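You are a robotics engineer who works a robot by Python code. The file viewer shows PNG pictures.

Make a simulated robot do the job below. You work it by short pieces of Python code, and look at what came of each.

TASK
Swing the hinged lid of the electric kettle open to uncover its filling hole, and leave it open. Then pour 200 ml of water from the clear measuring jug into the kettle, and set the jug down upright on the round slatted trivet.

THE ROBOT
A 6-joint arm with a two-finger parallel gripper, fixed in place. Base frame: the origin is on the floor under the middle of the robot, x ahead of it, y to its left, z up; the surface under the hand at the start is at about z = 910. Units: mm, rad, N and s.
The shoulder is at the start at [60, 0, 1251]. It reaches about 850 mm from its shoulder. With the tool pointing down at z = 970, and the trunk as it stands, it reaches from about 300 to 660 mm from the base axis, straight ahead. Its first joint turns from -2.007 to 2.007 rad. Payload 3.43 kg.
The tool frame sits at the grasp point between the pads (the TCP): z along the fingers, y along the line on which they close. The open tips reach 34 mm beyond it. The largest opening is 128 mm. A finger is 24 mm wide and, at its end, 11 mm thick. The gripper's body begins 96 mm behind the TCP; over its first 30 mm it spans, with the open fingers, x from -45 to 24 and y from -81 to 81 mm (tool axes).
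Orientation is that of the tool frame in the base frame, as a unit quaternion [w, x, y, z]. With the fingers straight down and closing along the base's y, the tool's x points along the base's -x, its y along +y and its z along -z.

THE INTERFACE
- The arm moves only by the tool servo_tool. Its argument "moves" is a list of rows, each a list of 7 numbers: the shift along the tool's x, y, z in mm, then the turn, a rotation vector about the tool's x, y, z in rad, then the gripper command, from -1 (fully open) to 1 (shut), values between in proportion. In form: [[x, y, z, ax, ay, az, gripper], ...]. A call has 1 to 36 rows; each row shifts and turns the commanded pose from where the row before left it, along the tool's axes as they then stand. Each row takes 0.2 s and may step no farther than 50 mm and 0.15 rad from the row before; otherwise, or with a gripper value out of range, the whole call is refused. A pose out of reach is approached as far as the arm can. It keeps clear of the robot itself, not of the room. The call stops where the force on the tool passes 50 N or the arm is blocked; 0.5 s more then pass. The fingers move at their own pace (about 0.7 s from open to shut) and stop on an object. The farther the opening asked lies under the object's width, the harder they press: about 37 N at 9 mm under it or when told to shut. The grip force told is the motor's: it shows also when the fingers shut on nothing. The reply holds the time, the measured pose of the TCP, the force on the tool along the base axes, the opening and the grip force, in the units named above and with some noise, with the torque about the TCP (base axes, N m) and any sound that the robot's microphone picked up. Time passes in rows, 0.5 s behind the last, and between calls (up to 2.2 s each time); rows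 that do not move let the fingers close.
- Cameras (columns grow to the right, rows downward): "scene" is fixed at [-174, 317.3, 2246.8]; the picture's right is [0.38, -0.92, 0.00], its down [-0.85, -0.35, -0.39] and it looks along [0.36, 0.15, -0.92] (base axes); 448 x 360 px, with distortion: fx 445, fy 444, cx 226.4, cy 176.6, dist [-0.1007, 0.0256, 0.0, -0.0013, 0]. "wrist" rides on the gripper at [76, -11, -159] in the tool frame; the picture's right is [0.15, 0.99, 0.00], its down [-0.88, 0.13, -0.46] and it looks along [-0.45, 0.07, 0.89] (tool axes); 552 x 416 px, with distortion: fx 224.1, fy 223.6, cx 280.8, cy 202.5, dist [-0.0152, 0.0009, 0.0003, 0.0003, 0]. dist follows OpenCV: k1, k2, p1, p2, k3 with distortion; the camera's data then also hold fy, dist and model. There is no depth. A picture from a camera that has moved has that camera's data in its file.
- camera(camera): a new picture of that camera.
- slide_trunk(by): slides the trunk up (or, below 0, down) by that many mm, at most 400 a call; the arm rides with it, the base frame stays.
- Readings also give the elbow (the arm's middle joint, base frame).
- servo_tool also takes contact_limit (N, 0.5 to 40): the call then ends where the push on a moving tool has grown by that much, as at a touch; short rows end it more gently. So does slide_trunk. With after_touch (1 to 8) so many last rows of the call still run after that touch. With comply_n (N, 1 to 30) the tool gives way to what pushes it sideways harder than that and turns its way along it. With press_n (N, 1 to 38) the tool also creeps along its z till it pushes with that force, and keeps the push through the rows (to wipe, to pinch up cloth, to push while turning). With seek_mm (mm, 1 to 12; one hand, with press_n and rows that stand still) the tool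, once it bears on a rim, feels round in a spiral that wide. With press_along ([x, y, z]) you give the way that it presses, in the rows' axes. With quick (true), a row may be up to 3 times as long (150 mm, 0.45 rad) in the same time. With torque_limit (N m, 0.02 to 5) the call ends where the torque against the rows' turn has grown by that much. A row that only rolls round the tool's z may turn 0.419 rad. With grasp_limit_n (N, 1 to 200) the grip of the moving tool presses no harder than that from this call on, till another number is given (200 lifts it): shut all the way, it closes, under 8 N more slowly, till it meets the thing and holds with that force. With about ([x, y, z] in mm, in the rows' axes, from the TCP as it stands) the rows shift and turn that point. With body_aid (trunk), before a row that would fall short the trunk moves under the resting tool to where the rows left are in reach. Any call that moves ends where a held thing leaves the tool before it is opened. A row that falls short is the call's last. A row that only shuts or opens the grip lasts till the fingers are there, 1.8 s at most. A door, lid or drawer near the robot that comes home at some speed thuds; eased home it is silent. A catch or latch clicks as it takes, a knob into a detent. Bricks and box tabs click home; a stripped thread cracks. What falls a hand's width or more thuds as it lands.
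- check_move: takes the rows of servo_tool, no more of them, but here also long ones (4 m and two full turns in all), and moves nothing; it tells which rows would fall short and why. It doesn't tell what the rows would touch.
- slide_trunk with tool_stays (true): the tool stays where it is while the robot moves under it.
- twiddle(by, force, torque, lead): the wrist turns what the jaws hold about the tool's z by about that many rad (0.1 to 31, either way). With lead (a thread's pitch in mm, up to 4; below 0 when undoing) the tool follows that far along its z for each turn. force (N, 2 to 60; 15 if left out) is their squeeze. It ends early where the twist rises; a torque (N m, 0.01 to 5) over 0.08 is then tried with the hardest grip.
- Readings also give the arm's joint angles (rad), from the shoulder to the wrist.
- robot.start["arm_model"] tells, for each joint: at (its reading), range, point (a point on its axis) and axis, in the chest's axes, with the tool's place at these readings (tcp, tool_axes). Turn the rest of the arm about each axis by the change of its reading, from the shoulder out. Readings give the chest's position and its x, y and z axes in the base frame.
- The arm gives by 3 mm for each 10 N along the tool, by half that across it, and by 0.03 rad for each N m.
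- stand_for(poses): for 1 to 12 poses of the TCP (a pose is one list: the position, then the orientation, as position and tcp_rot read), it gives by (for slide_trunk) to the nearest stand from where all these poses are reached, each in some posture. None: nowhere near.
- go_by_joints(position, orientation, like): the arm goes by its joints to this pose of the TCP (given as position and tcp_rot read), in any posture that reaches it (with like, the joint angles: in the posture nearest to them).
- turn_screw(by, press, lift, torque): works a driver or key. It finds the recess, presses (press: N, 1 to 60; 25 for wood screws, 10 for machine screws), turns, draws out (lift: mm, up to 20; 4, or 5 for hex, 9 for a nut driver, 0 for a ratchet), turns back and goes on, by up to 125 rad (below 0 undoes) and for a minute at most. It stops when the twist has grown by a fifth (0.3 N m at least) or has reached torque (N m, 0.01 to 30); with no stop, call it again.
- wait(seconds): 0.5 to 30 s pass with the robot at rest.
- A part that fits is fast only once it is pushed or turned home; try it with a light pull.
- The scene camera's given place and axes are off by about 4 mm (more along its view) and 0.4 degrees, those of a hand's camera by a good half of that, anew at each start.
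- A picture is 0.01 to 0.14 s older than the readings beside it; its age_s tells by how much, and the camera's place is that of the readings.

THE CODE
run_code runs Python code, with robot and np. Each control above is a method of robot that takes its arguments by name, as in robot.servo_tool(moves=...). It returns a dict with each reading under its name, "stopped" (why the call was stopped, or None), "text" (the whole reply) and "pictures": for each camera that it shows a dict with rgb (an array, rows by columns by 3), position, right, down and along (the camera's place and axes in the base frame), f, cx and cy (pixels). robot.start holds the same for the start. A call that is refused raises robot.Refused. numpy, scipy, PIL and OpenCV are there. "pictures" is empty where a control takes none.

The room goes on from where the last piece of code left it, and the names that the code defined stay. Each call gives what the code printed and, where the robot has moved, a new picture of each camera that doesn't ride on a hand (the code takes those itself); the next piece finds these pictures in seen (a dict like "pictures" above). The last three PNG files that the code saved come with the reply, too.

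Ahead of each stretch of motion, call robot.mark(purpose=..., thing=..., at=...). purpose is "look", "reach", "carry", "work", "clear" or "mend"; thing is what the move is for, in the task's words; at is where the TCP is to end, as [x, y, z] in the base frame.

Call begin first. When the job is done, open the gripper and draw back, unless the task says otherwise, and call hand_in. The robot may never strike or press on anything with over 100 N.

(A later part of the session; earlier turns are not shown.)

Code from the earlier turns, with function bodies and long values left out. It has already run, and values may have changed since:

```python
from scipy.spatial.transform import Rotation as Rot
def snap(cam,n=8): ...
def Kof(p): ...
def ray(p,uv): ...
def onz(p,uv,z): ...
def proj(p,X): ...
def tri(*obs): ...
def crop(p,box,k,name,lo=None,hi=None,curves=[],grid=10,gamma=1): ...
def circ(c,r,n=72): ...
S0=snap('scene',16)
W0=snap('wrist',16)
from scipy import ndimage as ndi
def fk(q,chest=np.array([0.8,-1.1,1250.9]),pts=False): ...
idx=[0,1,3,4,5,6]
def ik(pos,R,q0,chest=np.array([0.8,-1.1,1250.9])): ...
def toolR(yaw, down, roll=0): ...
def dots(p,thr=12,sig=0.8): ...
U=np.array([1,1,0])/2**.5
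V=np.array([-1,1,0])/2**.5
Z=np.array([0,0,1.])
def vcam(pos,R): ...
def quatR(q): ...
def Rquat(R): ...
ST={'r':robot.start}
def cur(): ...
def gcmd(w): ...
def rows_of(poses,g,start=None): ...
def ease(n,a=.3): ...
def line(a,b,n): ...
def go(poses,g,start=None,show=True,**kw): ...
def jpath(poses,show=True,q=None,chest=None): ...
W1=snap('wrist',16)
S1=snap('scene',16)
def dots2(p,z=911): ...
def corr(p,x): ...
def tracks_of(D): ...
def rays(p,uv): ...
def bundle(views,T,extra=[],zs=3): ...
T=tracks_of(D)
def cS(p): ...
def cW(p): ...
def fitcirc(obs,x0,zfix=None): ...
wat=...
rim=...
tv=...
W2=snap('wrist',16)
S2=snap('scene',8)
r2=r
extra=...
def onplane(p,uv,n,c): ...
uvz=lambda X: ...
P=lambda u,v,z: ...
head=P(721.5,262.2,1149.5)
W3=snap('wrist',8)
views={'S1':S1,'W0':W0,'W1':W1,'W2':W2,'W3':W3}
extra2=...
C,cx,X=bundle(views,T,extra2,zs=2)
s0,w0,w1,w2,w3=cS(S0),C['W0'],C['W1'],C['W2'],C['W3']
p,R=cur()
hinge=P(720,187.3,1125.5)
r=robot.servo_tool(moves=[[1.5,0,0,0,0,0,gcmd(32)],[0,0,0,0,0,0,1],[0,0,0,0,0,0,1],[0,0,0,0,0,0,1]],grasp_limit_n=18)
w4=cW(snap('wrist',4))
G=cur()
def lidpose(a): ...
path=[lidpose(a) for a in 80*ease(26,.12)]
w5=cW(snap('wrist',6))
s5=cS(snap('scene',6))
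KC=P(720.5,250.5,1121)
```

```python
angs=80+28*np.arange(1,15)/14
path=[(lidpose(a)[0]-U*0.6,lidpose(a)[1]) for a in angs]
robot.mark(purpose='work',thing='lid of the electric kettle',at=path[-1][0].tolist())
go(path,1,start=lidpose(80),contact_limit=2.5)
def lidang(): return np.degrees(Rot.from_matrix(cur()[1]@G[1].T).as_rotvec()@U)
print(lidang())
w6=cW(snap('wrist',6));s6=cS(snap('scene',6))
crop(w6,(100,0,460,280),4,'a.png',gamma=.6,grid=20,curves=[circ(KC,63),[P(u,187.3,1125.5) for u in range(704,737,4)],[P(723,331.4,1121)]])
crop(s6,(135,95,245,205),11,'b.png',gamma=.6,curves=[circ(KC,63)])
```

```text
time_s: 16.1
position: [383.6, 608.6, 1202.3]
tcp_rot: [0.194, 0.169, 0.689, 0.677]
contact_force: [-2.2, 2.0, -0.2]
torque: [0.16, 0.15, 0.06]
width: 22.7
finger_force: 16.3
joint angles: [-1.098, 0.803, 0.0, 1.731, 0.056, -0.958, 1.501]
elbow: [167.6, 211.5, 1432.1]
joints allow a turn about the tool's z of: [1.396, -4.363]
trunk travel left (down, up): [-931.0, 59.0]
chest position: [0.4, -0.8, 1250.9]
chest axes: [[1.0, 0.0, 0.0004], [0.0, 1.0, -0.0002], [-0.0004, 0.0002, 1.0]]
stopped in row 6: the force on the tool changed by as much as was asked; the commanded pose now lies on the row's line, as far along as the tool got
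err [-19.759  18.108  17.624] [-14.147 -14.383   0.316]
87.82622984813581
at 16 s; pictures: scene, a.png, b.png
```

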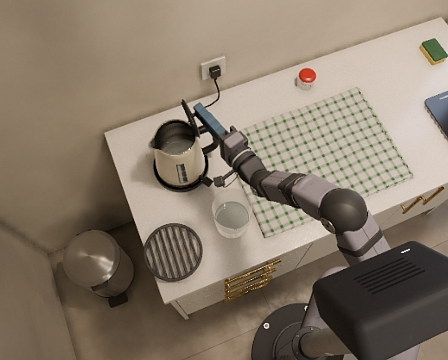

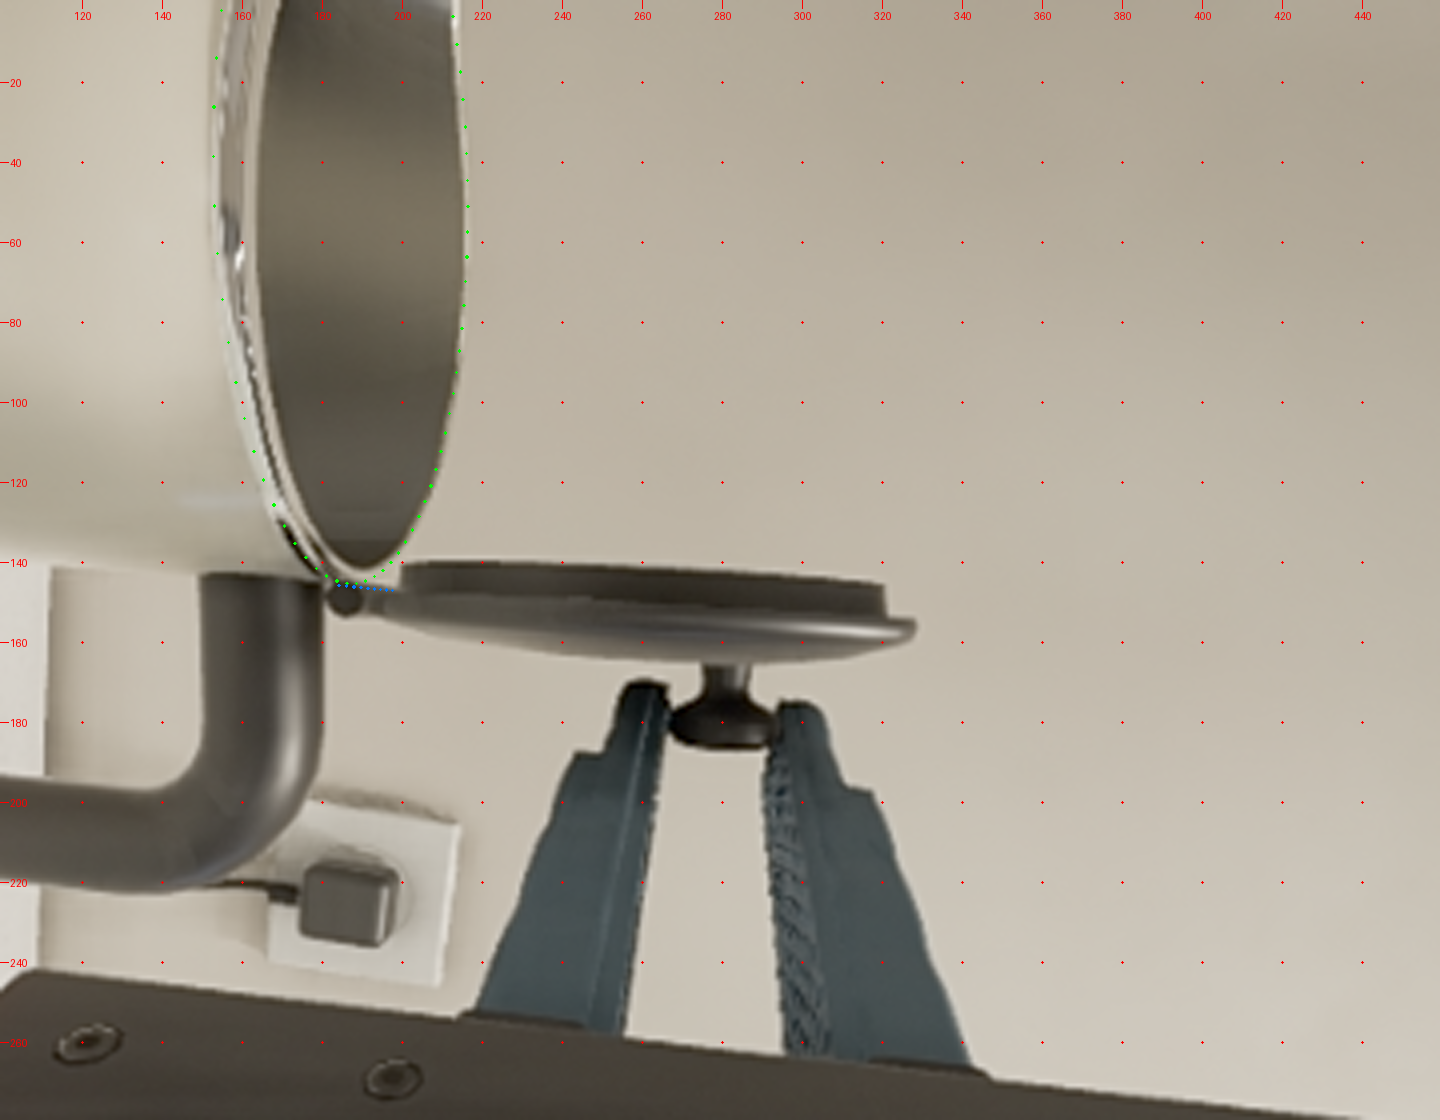

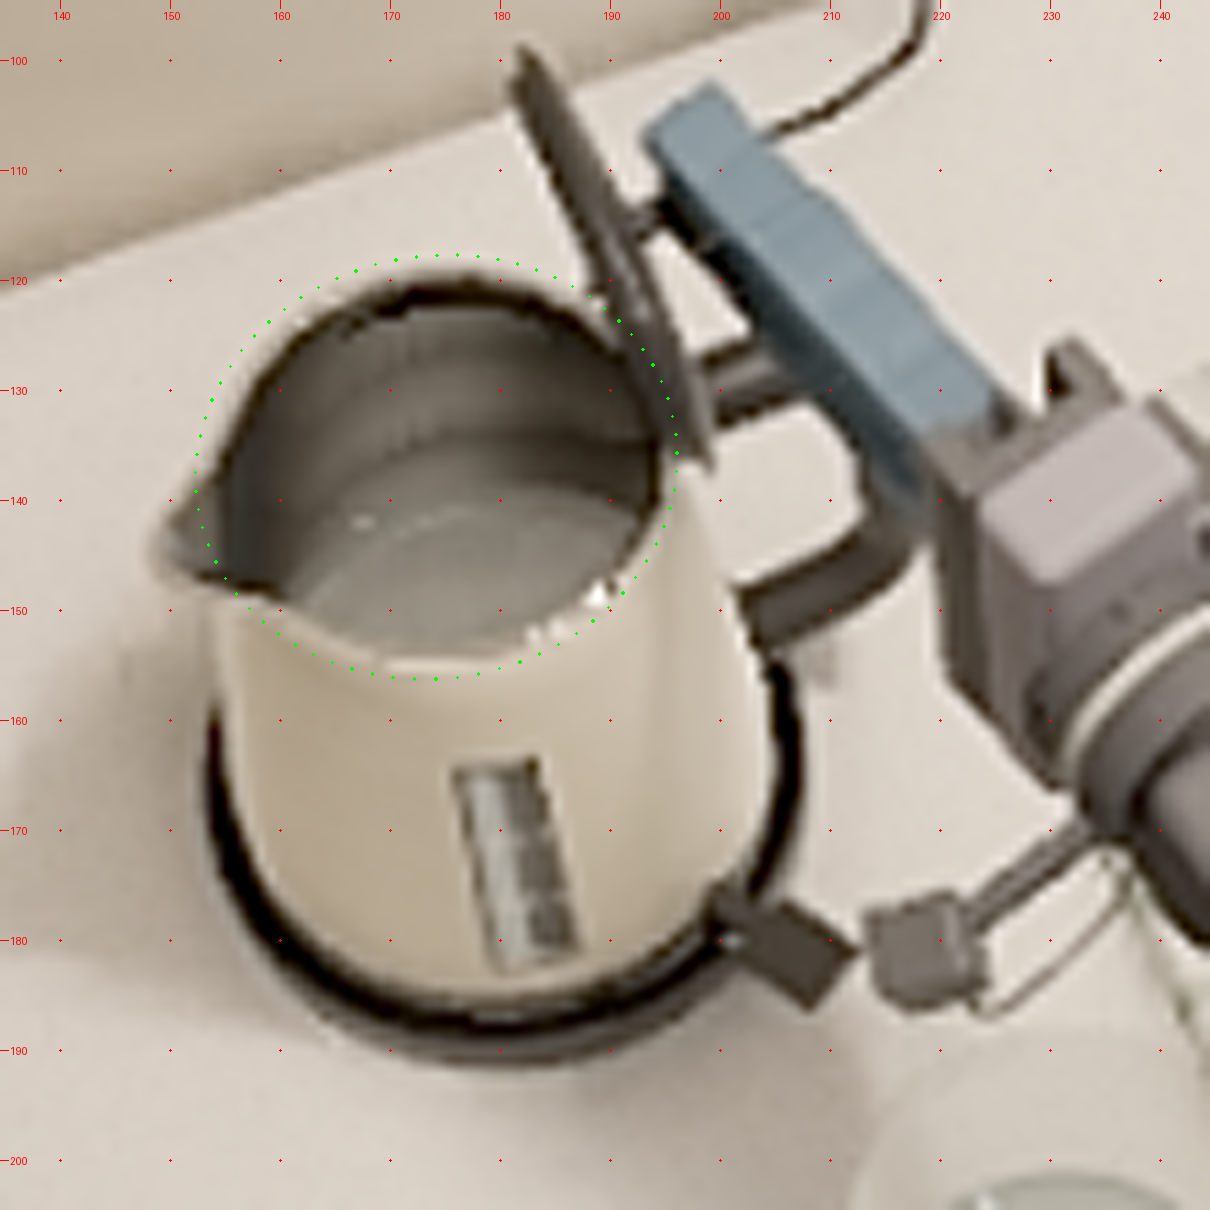

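```python
p,R=cur()
robot.mark(purpose='clear',thing='lid of the electric kettle',at=(p+2*V).tolist())
go([(p+1.2*V,R),(p+2*V,R),(p+2*V,R)],[1,gcmd(26),gcmd(50)])
w7=cW(snap('wrist',6));s7=cS(snap('scene',6))
crop(w7,(100,0,460,280),4,'a.png',gamma=.6,grid=20,curves=[circ(KC,63),[P(u,187.3,1125.5) for u in range(704,737,4)],[P(723,331.4,1121)]])
crop(s7,(135,95,245,205),11,'b.png',gamma=.6,curves=[circ(KC,63)])
```

```text
time_s: 17.2
position: [383.5, 609.1, 1202.6]
tcp_rot: [0.197, 0.165, 0.69, 0.677]
contact_force: [-0.6, 0.4, 0.3]
torque: [-0.02, 0.0, -0.05]
width: 50.2
finger_force: 0.0
joint angles: [-1.1, 0.803, 0.0, 1.73, 0.059, -0.955, 1.489]
elbow: [167.6, 211.5, 1432.1]
joints allow a turn about the tool's z of: [1.396, -4.363]
trunk travel left (down, up): [-931.0, 59.0]
chest position: [0.8, -1.2, 1250.9]
chest axes: [[1.0, 0.0, 0.0], [0.0, 1.0, 0.0001], [0.0, -0.0001, 1.0]]
err [ 1.314 -0.914  0.3  ] [-0.225 -0.525  0.102]
at 17 s; pictures: scene, a.png, b.png
```

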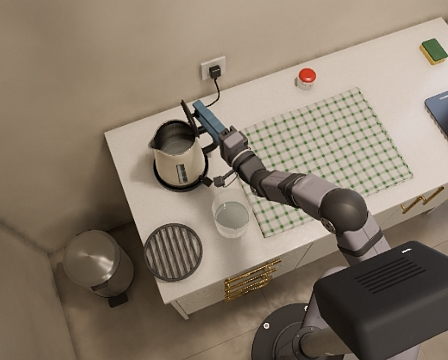

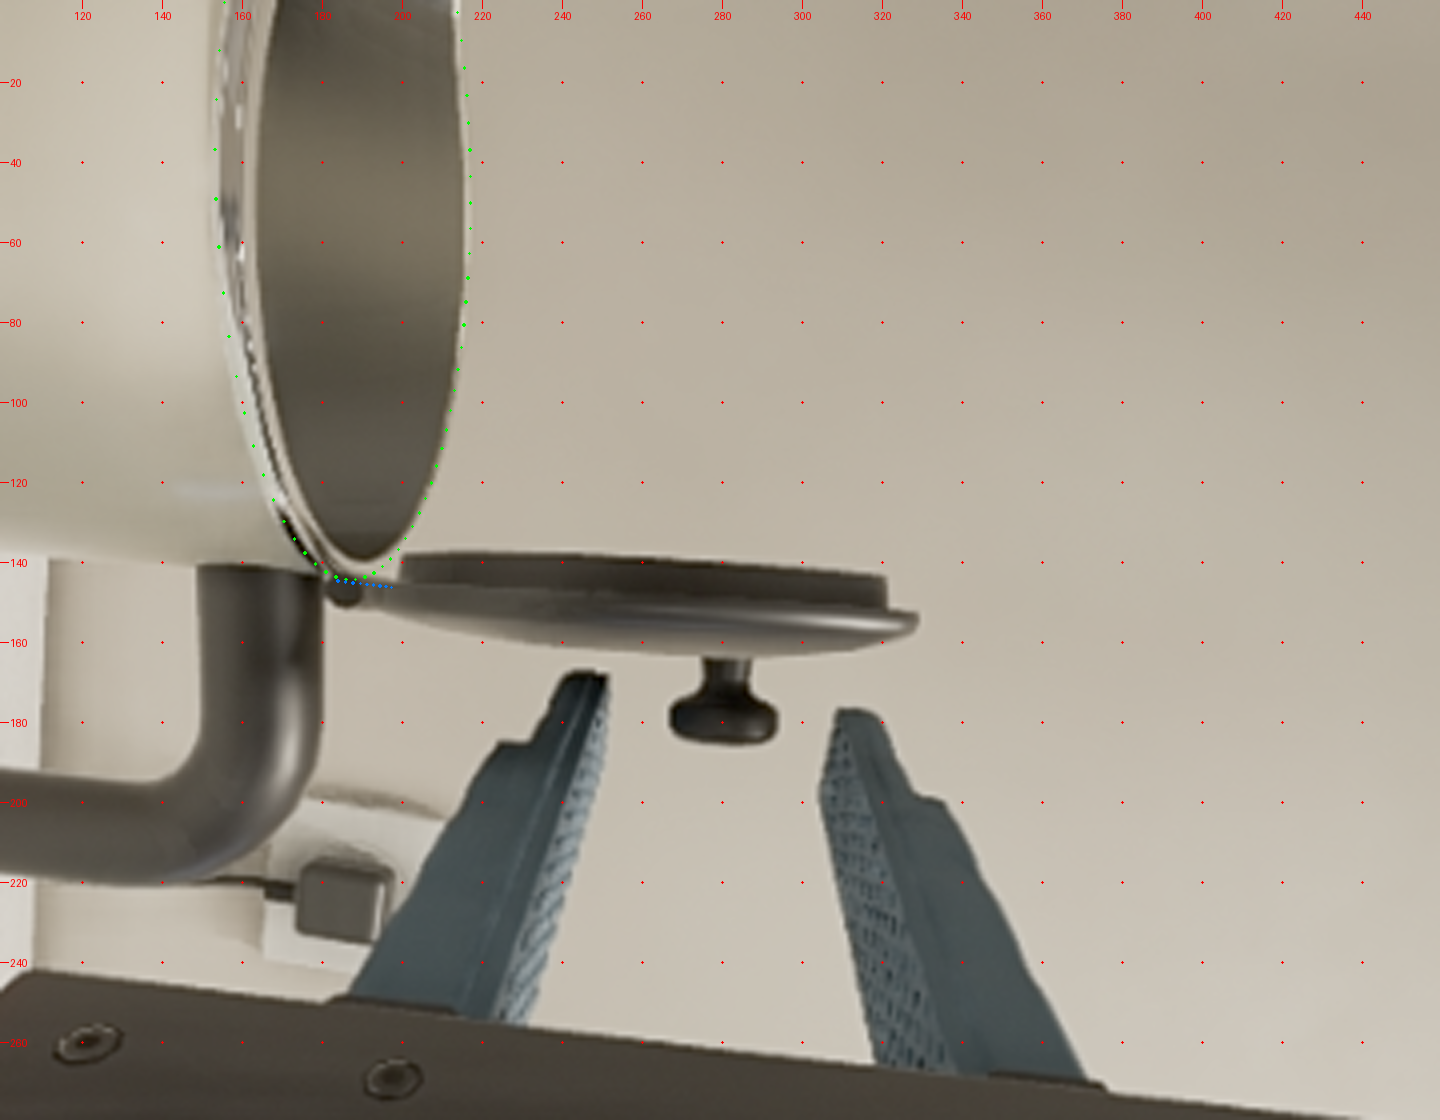

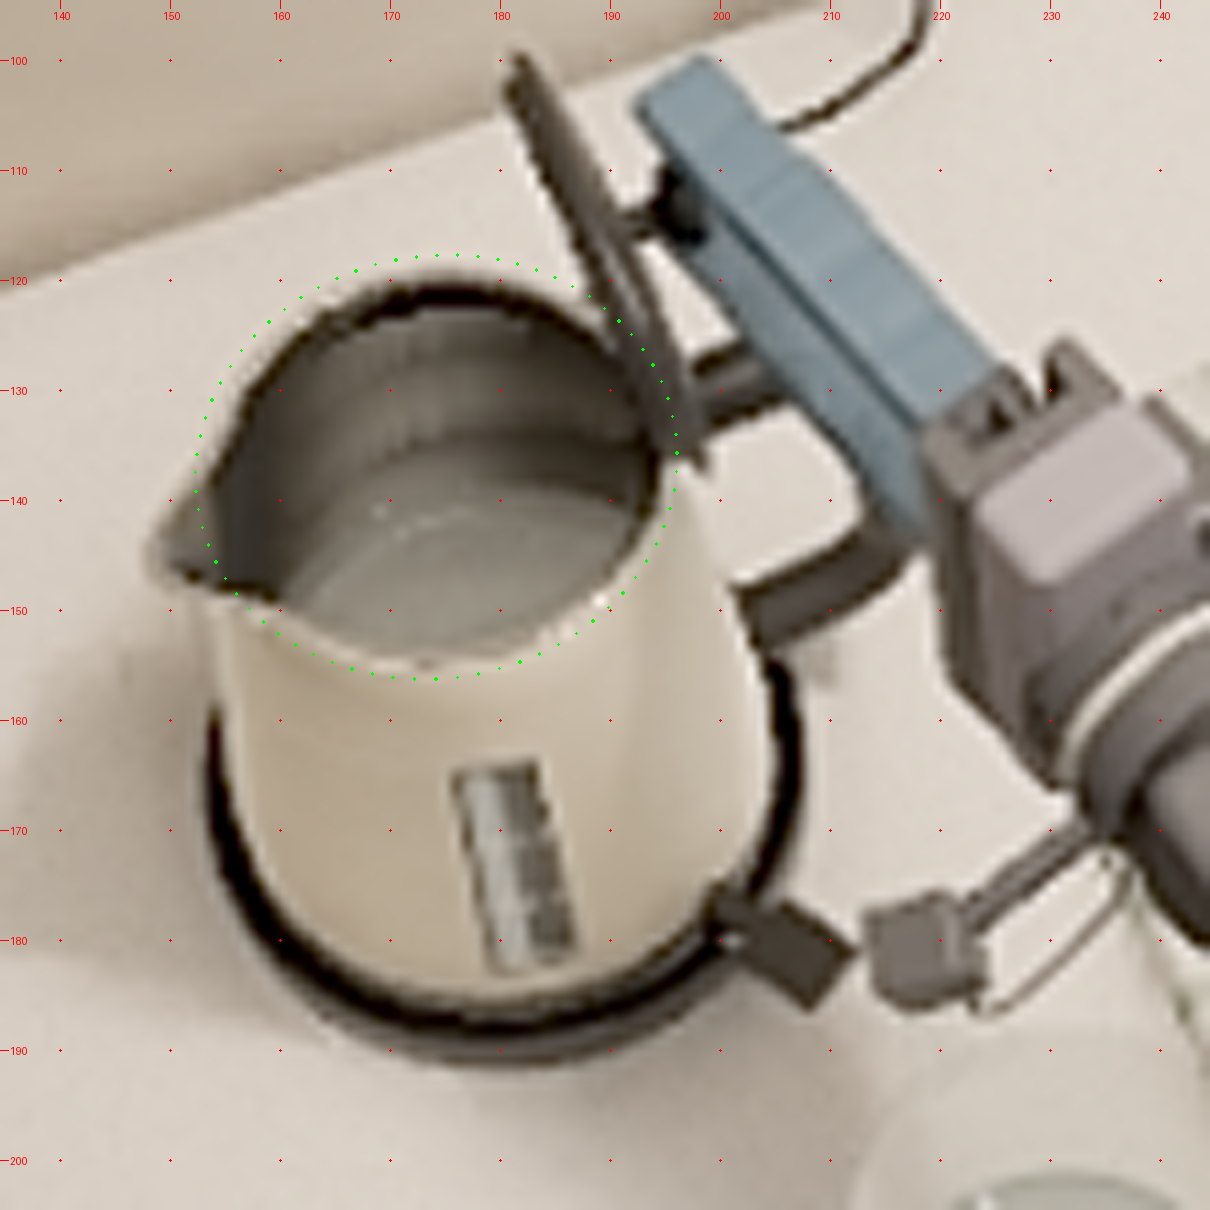

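```python
rp={id(o[0]):None for o in wat}
def swap(obs,order): return [(p,uv) for p,(_,uv) in zip(order,obs)]
for n,o,x0 in [('water',wat,[220,463,950,50]),('rim',rim,[220,463,1030,60]),('trivet',tv,[57,589,925,90])]:
    x=fitcirc(swap(o,[w1,w0,s0]),x0);print(n,x,uvz(x[0][:3]))
JC=np.array([218.6,460.8,0]);ju,jv=JC@U,JC@V
for n,p,uv in [('low end',w1,(262,148)),('low c',w1,(261.8,153)),('outer',w1,(257,183)),('w0 blob',w0,(364,151)),('w0 blob2',w0,(360,150)),('w0 b3',w0,(372,147)),('w0 out',w0,(377,158)),('s0 out',s0,(219,180.5)),('s0 blob',s0,(220.5,192.5)),('spout',w1,(303.5,101)),('spout o',w1,(306,100))]:
    print(n,uvz(onplane(p,uv,V,jv))-[ju,jv,0])
def hp(p,s=6,g=10):
    q=dict(p);a=p['rgb'].mean(2);m=(a>120).astype(float);b=ndi.gaussian_filter(a*m,s)/np.maximum(ndi.gaussian_filter(m,s),1e-3)
    q['rgb']=np.repeat((128+g*(a-b))[...,None],3,2);return q
hl=lambda r,zs,dv=0:[P(ju+r,jv+dv,z) for z in zs]
crop(hp(w1),(235,125,295,195),18,'a.png',curves=[[P(ju+50+(z-910)*.069,jv,z) for z in range(950,1051,20)],hl(90,range(930,1051,20))])
crop(hp(w0),(340,130,390,175),22,'b.png',curves=[[P(ju+50+(z-910)*.069,jv,z) for z in range(950,1051,20)],hl(90,range(930,1051,20))])
s1=cS(S1)
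crop(hp(s0),(205,172,245,212),24,'c.png',curves=[[P(ju+50+(z-910)*.069,jv,z) for z in range(950,1051,20)],hl(90,range(930,1051,20))])
```

```text
water (array([218.546, 460.712, 964.087,  52.   ]), np.float64(0.19)) [480.308 171.237 964.087]
rim (array([ 218.973,  461.004, 1054.656,   59.862]), np.float64(0.42)) [ 480.817  171.142 1054.656]
trivet (array([ 61.285, 589.918, 921.228,  91.115]), np.float64(0.39)) [460.47  373.8   921.228]
low end [101.843   0.    920.709]
low c [ 96.648   0.    945.47 ]
outer [  92.195    0.    1040.129]
w0 blob [ 94.878   0.    950.197]
w0 blob2 [108.405   0.    895.044]
w0 b3 [  45.503    0.    1071.74 ]
w0 out [  80.328    0.    1061.47 ]
s0 out [  96.43     0.    1037.596]
s0 blob [ 86.884  -0.    962.181]
spout [ -53.55     0.    1007.794]
spout o [ -59.33     0.    1016.628]
at 17 s; pictures: a.png, b.png, c.png
```

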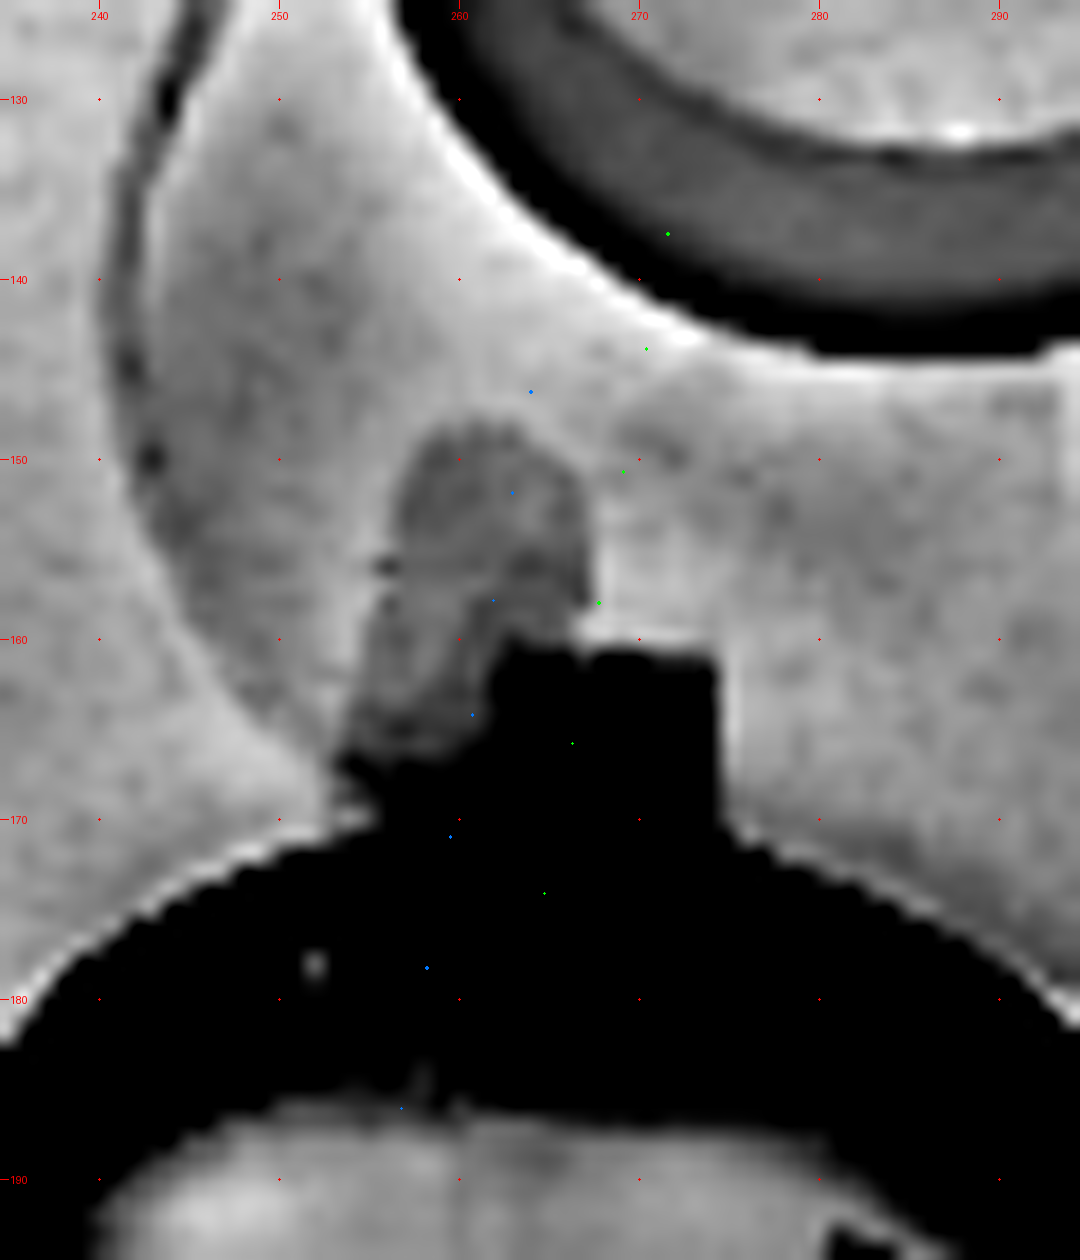

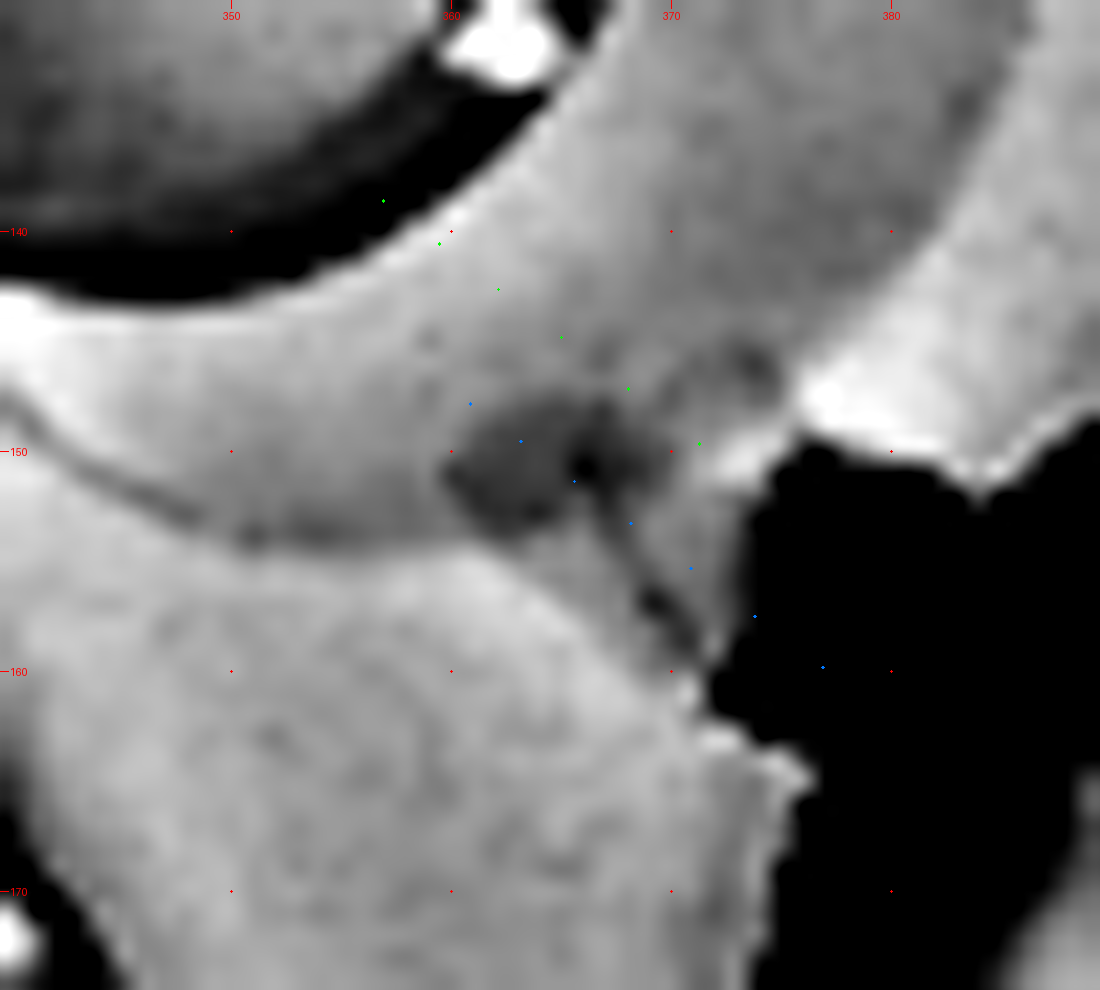

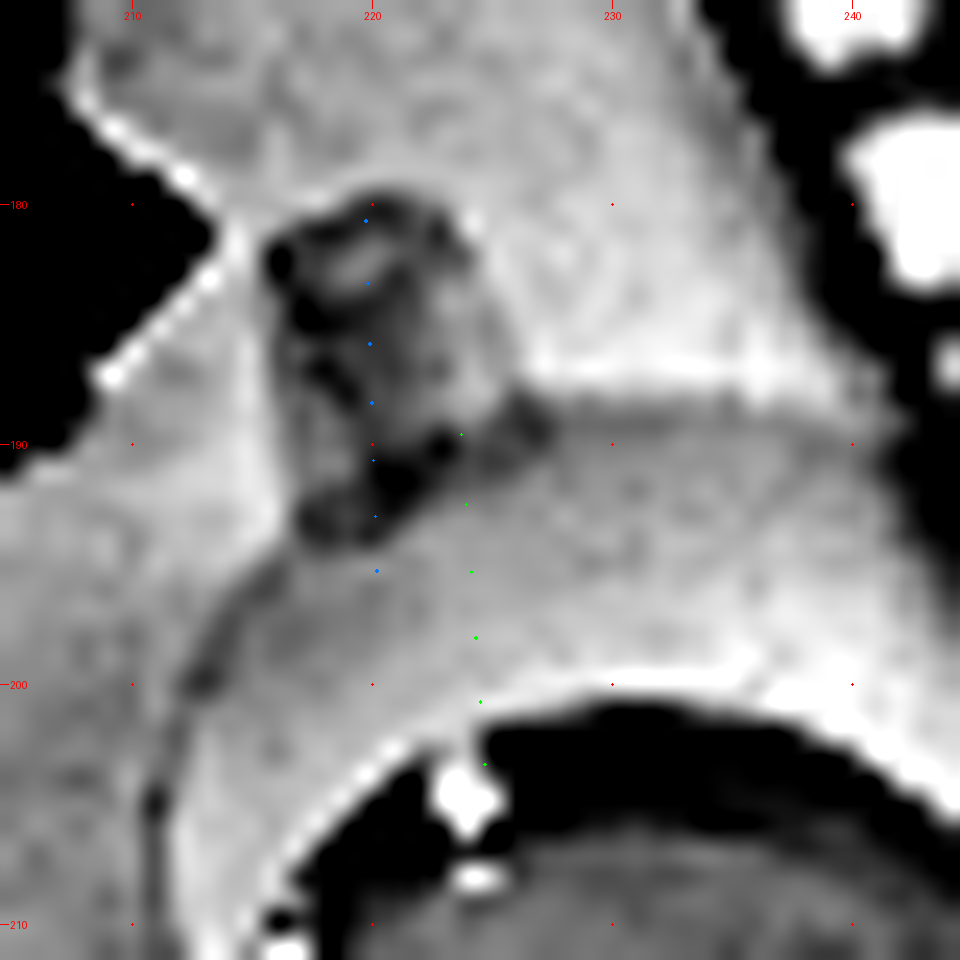

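```python
from scipy.spatial import cKDTree
def box(x,y,z,s=8):
    g=[np.linspace(a,b,max(2,int((b-a)/s)+1)) for a,b in (x,y,z)]
    X=np.stack(np.meshgrid(*g),-1).reshape(-1,3)
    m=np.zeros(len(X),bool)
    for i,(a,b) in enumerate((x,y,z)): m|=(X[:,i]==a)|(X[:,i]==b)
    return X[m]
def handpts(w):
    f=[box((-12,12),sorted((s*w/2,s*(w/2+11))),(10,34),5) for s in (1,-1)]+[box((-12,12),sorted((s*w/2,s*(w/2+20))),(-96,10),6) for s in (1,-1)]
    b=[box((-45,24),(-84,84),(-165,-96))]+[circ([0,0,z],46,24) for z in range(-295,-160,12)]
    c=[box((58,102),(-30,8),(-190,-148))]
    return np.vstack(f),np.vstack(b),np.vstack(c)
Q83=Rot.from_rotvec(U*np.radians(83)).as_matrix()
lidp=np.vstack([circ(P(720.5,250,z),r,max(8,int(r))) for r,z in [(61,1125),(56,1118),(45,1131),(30,1134),(15,1136),(40,1118),(20,1118)]]);lidp=lidp[lidp@V<297]
lidp=np.vstack([lidp,circ(head,12,12)]);lidp=(lidp-hinge)@Q83.T+hinge
ketp=np.vstack([circ(P(720.5,250.5,z),63+(1121-z)*.1,72) for z in range(921,1122,10)]+[[P(722,v,1121) for v in range(310,333,4)]]+[[P(721+s*(331-v)*.9,v,1121) for v in range(300,333,4) for s in (1,-1)]]+[box((710,731),(110,185),(975,1118))@np.stack([U,V,Z])])
kT=cKDTree(ketp);lT=cKDTree(lidp)
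# jug frame: origin base centre, x toward the spout
ZC=909.5
jugp=np.vstack([circ([0,0,z],50+z*.069,60) for z in np.linspace(0,145,16)]+[[[70,0,145],[66,10,145],[66,-10,145],[65,0,130]],box((-100,-88),(-12,12),(35,135),5),box((-100,-58),(-12,12),(120,135),5)])
Rz=lambda d:Rot.from_rotvec([0,0,np.radians(d)]).as_matrix()
Ry=lambda d:Rot.from_rotvec([0,np.radians(d),0]).as_matrix()
J0=(JC+ZC*Z,Rz(225))
LIP=np.array([70,0,145.])
def grasp(h,pd,zg,short=8):
    R=toolR(h,pd);return (JC+zg*Z-short*R[:,2],R)
def rel(Gp,J): return J[1].T@(Gp[0]-J[0]),J[1].T@Gp[1]
def tool_of(J,g): return J[0]+J[1]@g[0],J[1]@g[1]
def jug_pour(psi,th,lip): R=Rz(psi)@Ry(th);return lip-R@LIP,R
tf=lambda X,T:X@T[1].T+T[0]
H=np.vstack(handpts(112))
for h in [-15,-20,-25]:
  for pd in [15,20]:
    Gp=grasp(h,pd,993);g=rel(Gp,J0)
    for sh in [1251,1190,1130]:
        q,e=ik(*Gp,[-1.7,1.4,0,.6,1.6,-1.7,-1.2],np.array([.8,-1.1,sh]));print(h,pd,sh,q[idx].round(2),round(e,1))
    for psi in [0,-15,-30]:
        o=[]
        for th in [45,58,72]:
            J=jug_pour(psi,th,KC-22*Rz(psi)[:,0]+Z*(25 if th>50 else 35));Tt=tool_of(J,g)
            q,e=ik(*Tt,[-1.1,.9,0,1.4,-.5,-.9,1.5])
            o.append((int(kT.query(tf(H,Tt))[0].min()),int(lT.query(tf(H,Tt))[0].min()),int(kT.query(tf(jugp,J))[0].min()),int(lT.query(tf(jugp,J))[0].min())))
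        print('   psi',psi,o,q[idx].round(2),round(e,1),fk(q,pts=True)[2][5].round())
```

```text
-15 15 1251 [-1.73  1.44  0.94  2.05 -1.66 -0.68] 0.0
-15 15 1190 [-1.73  1.26  1.09  2.05 -1.67 -0.71] 0.0
-15 15 1130 [-1.73  1.11  1.18  2.05 -1.7  -0.77] 0.0
   psi 0 [(0, 0, 10, 48), (0, 13, 12, 43), (1, 15, 24, 35)] [-1.05  1.37  0.95 -0.87 -1.44  1.75] 0.0 [ 333.  470. 1095.]
   psi -15 [(0, 12, 10, 63), (0, 28, 12, 60), (1, 33, 24, 52)] [-1.15  1.3   1.11 -0.57 -1.34  1.5 ] 0.0 [ 277.  477. 1095.]
   psi -30 [(0, 23, 4, 72), (0, 41, 9, 73), (1, 49, 23, 67)] [-1.25  1.3   1.1  -0.23 -1.24  1.26] 0.0 [ 224.  499. 1095.]
-15 20 1251 [-1.72  1.36  1.03  2.1  -1.58 -0.68] 0.0
-15 20 1190 [-1.72  1.19  1.15  2.1  -1.6  -0.72] 0.0
-15 20 1130 [-1.72  1.05  1.21  2.1  -1.64 -0.79] 0.0
   psi 0 [(1, 2, 10, 48), (0, 2, 12, 43), (1, 5, 24, 35)] [-1.02  1.41  0.83 -0.99 -1.43  1.84] 0.0 [ 352.  476. 1105.]
   psi -15 [(1, 1, 10, 63), (0, 17, 12, 60), (0, 22, 24, 52)] [-1.11  1.3   1.06 -0.7  -1.31  1.57] 0.0 [ 297.  478. 1105.]
   psi -30 [(1, 11, 4, 72), (0, 30, 9, 73), (0, 38, 23, 67)] [-1.22  1.28  1.1  -0.36 -1.21  1.33] 0.0 [ 244.  494. 1105.]
-20 15 1251 [-1.71  1.53  0.74  2.09 -1.75 -0.76] 0.0
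-20 15 1190 [-1.71  1.33  0.93  2.09 -1.76 -0.77] 0.0
-20 15 1130 [-1.71  1.18  1.02  2.08 -1.79 -0.82] 0.0
   psi 0 [(0, 3, 10, 48), (1, 14, 12, 43), (0, 15, 24, 35)] [-1.05  1.27  1.09 -0.88 -1.39  1.74] 0.0 [ 327.  460. 1114.]
   psi -15 [(0, 13, 10, 63), (1, 30, 12, 60), (0, 33, 24, 52)] [-1.16  1.22  1.22 -0.55 -1.28  1.5 ] 0.0 [ 268.  469. 1114.]
   psi -30 [(0, 26, 4, 72), (1, 43, 9, 73), (0, 50, 23, 67)] [-1.27  1.23  1.2  -0.18 -1.18  1.26] 0.0 [ 214.  493. 1114.]
-20 20 1251 [-1.7   1.44  0.85  2.15 -1.67 -0.73] 0.0
-20 20 1190 [-1.7   1.26  1.    2.14 -1.69 -0.76] 0.0
-20 20 1130 [-1.7   1.12  1.07  2.14 -1.73 -0.82] 0.0
   psi 0 [(1, 1, 10, 48), (1, 4, 12, 43), (0, 5, 24, 35)] [-1.02  1.3   0.98 -1.   -1.38  1.83] 0.0 [ 346.  466. 1123.]
   psi -15 [(1, 3, 10, 63), (1, 19, 12, 60), (0, 23, 24, 52)] [-1.12  1.22  1.17 -0.68 -1.25  1.58] 0.0 [ 289.  470. 1123.]
   psi -30 [(1, 16, 4, 72), (1, 32, 9, 73), (0, 39, 23, 67)] [-1.23  1.21  1.2  -0.32 -1.14  1.33] 0.0 [ 234.  489. 1123.]
-25 15 1251 [-1.69  1.71  0.36  2.09 -1.9  -0.91] 0.0
-25 15 1190 [-1.69  1.43  0.72  2.11 -1.86 -0.84] 0.0
-25 15 1130 [-1.69  1.27  0.84  2.1  -1.88 -0.87] 0.0
   psi 0 [(1, 4, 10, 48), (1, 15, 12, 43), (1, 16, 24, 35)] [-1.05  1.19  1.2  -0.89 -1.32  1.75] 0.0 [ 320.  452. 1133.]
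   psi -15 [(1, 16, 10, 63), (0, 31, 12, 60), (1, 34, 24, 52)] [-1.17  1.14  1.31 -0.53 -1.2   1.51] 0.0 [ 260.  463. 1133.]
   psi -30 [(0, 30, 4, 72), (1, 45, 9, 73), (1, 51, 23, 67)] [-1.29  1.15  1.27 -0.14 -1.1   1.26] 0.0 [ 204.  489. 1133.]
-25 20 1251 [-1.68  1.55  0.62  2.18 -1.79 -0.81] 0.0
-25 20 1190 [-1.68  1.35  0.82  2.18 -1.79 -0.81] 0.0
-25 20 1130 [-1.68  1.2   0.9   2.17 -1.82 -0.86] 0.0
   psi 0 [(0, 2, 10, 48), (1, 6, 12, 43), (1, 5, 24, 35)] [-1.02  1.22  1.1  -1.02 -1.31  1.84] 0.0 [ 340.  458. 1142.]
   psi -15 [(1, 6, 10, 63), (1, 20, 12, 60), (1, 24, 24, 52)] [-1.13  1.14  1.26 -0.67 -1.18  1.59] 0.0 [ 281.  464. 1142.]
   psi -30 [(0, 20, 4, 72), (1, 35, 9, 73), (1, 41, 23, 67)] [-1.25  1.14  1.27 -0.28 -1.06  1.34] 0.0 [ 225.  485. 1142.]
at 17 s; pictures: none, as the robot has not moved
```

```python
def grasp(h,pd,zg,short=8,roll=0):
    R=toolR(h,pd,roll);return (JC+zg*Z-short*R[:,2],R)
def need(g,psi,th,back=25,cl=12):
    for dz in range(10,140,3):
        J=jug_pour(psi,th,KC-back*Rz(psi)[:,0]+Z*dz);X=tf(H,tool_of(J,g))
        r=np.linalg.norm(X[:,:2]-KC[:2],axis=1)
        if not((r<63)&(X[:,2]<1121)).any() and kT.query(X)[0].min()>cl and kT.query(tf(jugp,J))[0].min()>cl: return dz,int(lT.query(X)[0].min())
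for roll,pd,zg in [(0,15,993),(0,8,1010),(0,20,978),(0,25,965),(0,32,950),(180,3,975),(180,8,962),(180,14,950)]:
  for h in [-15,-22,-28]:
    Gp=grasp(h,pd,zg,10,roll);g=rel(Gp,J0)
    print(roll,pd,zg,h,'low',tf(H,Gp)[:,2].min().round(),[[need(g,psi,th) for th in [45,56,72]] for psi in [-20]])
print(onz(w0,(210,69),1150),onz(w0,(90,52),1150),onz(w0,(233,35),1150))
```

```text
0 15 993 -15 low 935.0 [[(97, 1), (94, 1), (79, 18)]]
0 15 993 -22 low 935.0 [[(82, 3), (73, 10), (64, 27)]]
0 15 993 -28 low 935.0 [[(67, 12), (58, 20), (49, 34)]]
0 8 1010 -15 low 931.0 [[(94, 1), (91, 1), (79, 18)]]
0 8 1010 -22 low 931.0 [[(82, 3), (70, 9), (64, 25)]]
0 8 1010 -28 low 931.0 [[(64, 10), (58, 17), (46, 32)]]
0 20 978 -15 low 936.0 [[(97, 1), (94, 1), (79, 20)]]
0 20 978 -22 low 936.0 [[(85, 4), (76, 11), (64, 29)]]
0 20 978 -28 low 936.0 [[(76, 12), (58, 24), (52, 37)]]
0 25 965 -15 low 939.0 [[(100, 2), (94, 2), (79, 18)]]
0 25 965 -22 low 939.0 [[(85, 3), (76, 10), (64, 29)]]
0 25 965 -28 low 939.0 [[(76, 12), (61, 23), (52, 37)]]
0 32 950 -15 low 927.0 [[(100, 2), (94, 2), (79, 11)]]
0 32 950 -22 low 927.0 [[(88, 2), (79, 5), (64, 22)]]
0 32 950 -28 low 927.0 [[(76, 8), (64, 16), (55, 30)]]
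180 3 975 -15 low 936.0 [[(115, 36), (94, 57), (73, 52)]]
180 3 975 -22 low 936.0 [[(85, 55), (70, 66), (13, 68)]]
180 3 975 -28 low 936.0 [[(76, 64), (58, 75), (13, 72)]]
180 8 962 -15 low 932.0 [[(115, 37), (94, 51), (55, 44)]]
180 8 962 -22 low 932.0 [[(88, 56), (73, 60), (13, 60)]]
180 8 962 -28 low 932.0 [[(76, 67), (25, 65), (13, 63)]]
180 14 950 -15 low 932.0 [[(115, 33), (94, 45), (61, 33)]]
180 14 950 -22 low 932.0 [[(91, 53), (76, 52), (13, 47)]]
180 14 950 -28 low 932.0 [[(76, 66), (25, 55), (13, 51)]]
[ 154.778  155.423 1150.   ] [ 158.16   -34.923 1150.   ] [ 103.546  189.835 1150.   ]
at 17 s; pictures: none, as the robot has not moved
```

```python
def edges(x,y,z,s=6):
    X=box(x,y,z,s);m=sum(((X[:,i]==a)|(X[:,i]==b)).astype(int) for i,(a,b) in enumerate((x,y,z)));return X[m>=2]
def pose(r): return np.array(r['position']),quatR(r['tcp_rot'])
def hcur(T_): return [tf(edges((-45,24),(-81,81),(-126,-96)),T_),tf(edges((-45,24),(-81,81),(-156,-155.9)),T_),tf(edges((58,102),(-30,8),(-190,-148)),T_),tf(np.vstack([circ([0,0,z],46,24) for z in (-180,-251)]),T_)]
crop(cS(S2),(135,135,255,245),11,'a.png',gamma=.6,curves=hcur(pose(r2)),grid=0)
crop(s7,(180,95,290,205),11,'b.png',gamma=.6,curves=hcur(cur()),grid=0)
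crop(s0,(270,75,390,200),10,'c.png',gamma=.6,curves=hcur(pose(robot.start)),grid=0)
```

```text
at 17 s; pictures: a.png, b.png, c.png
```

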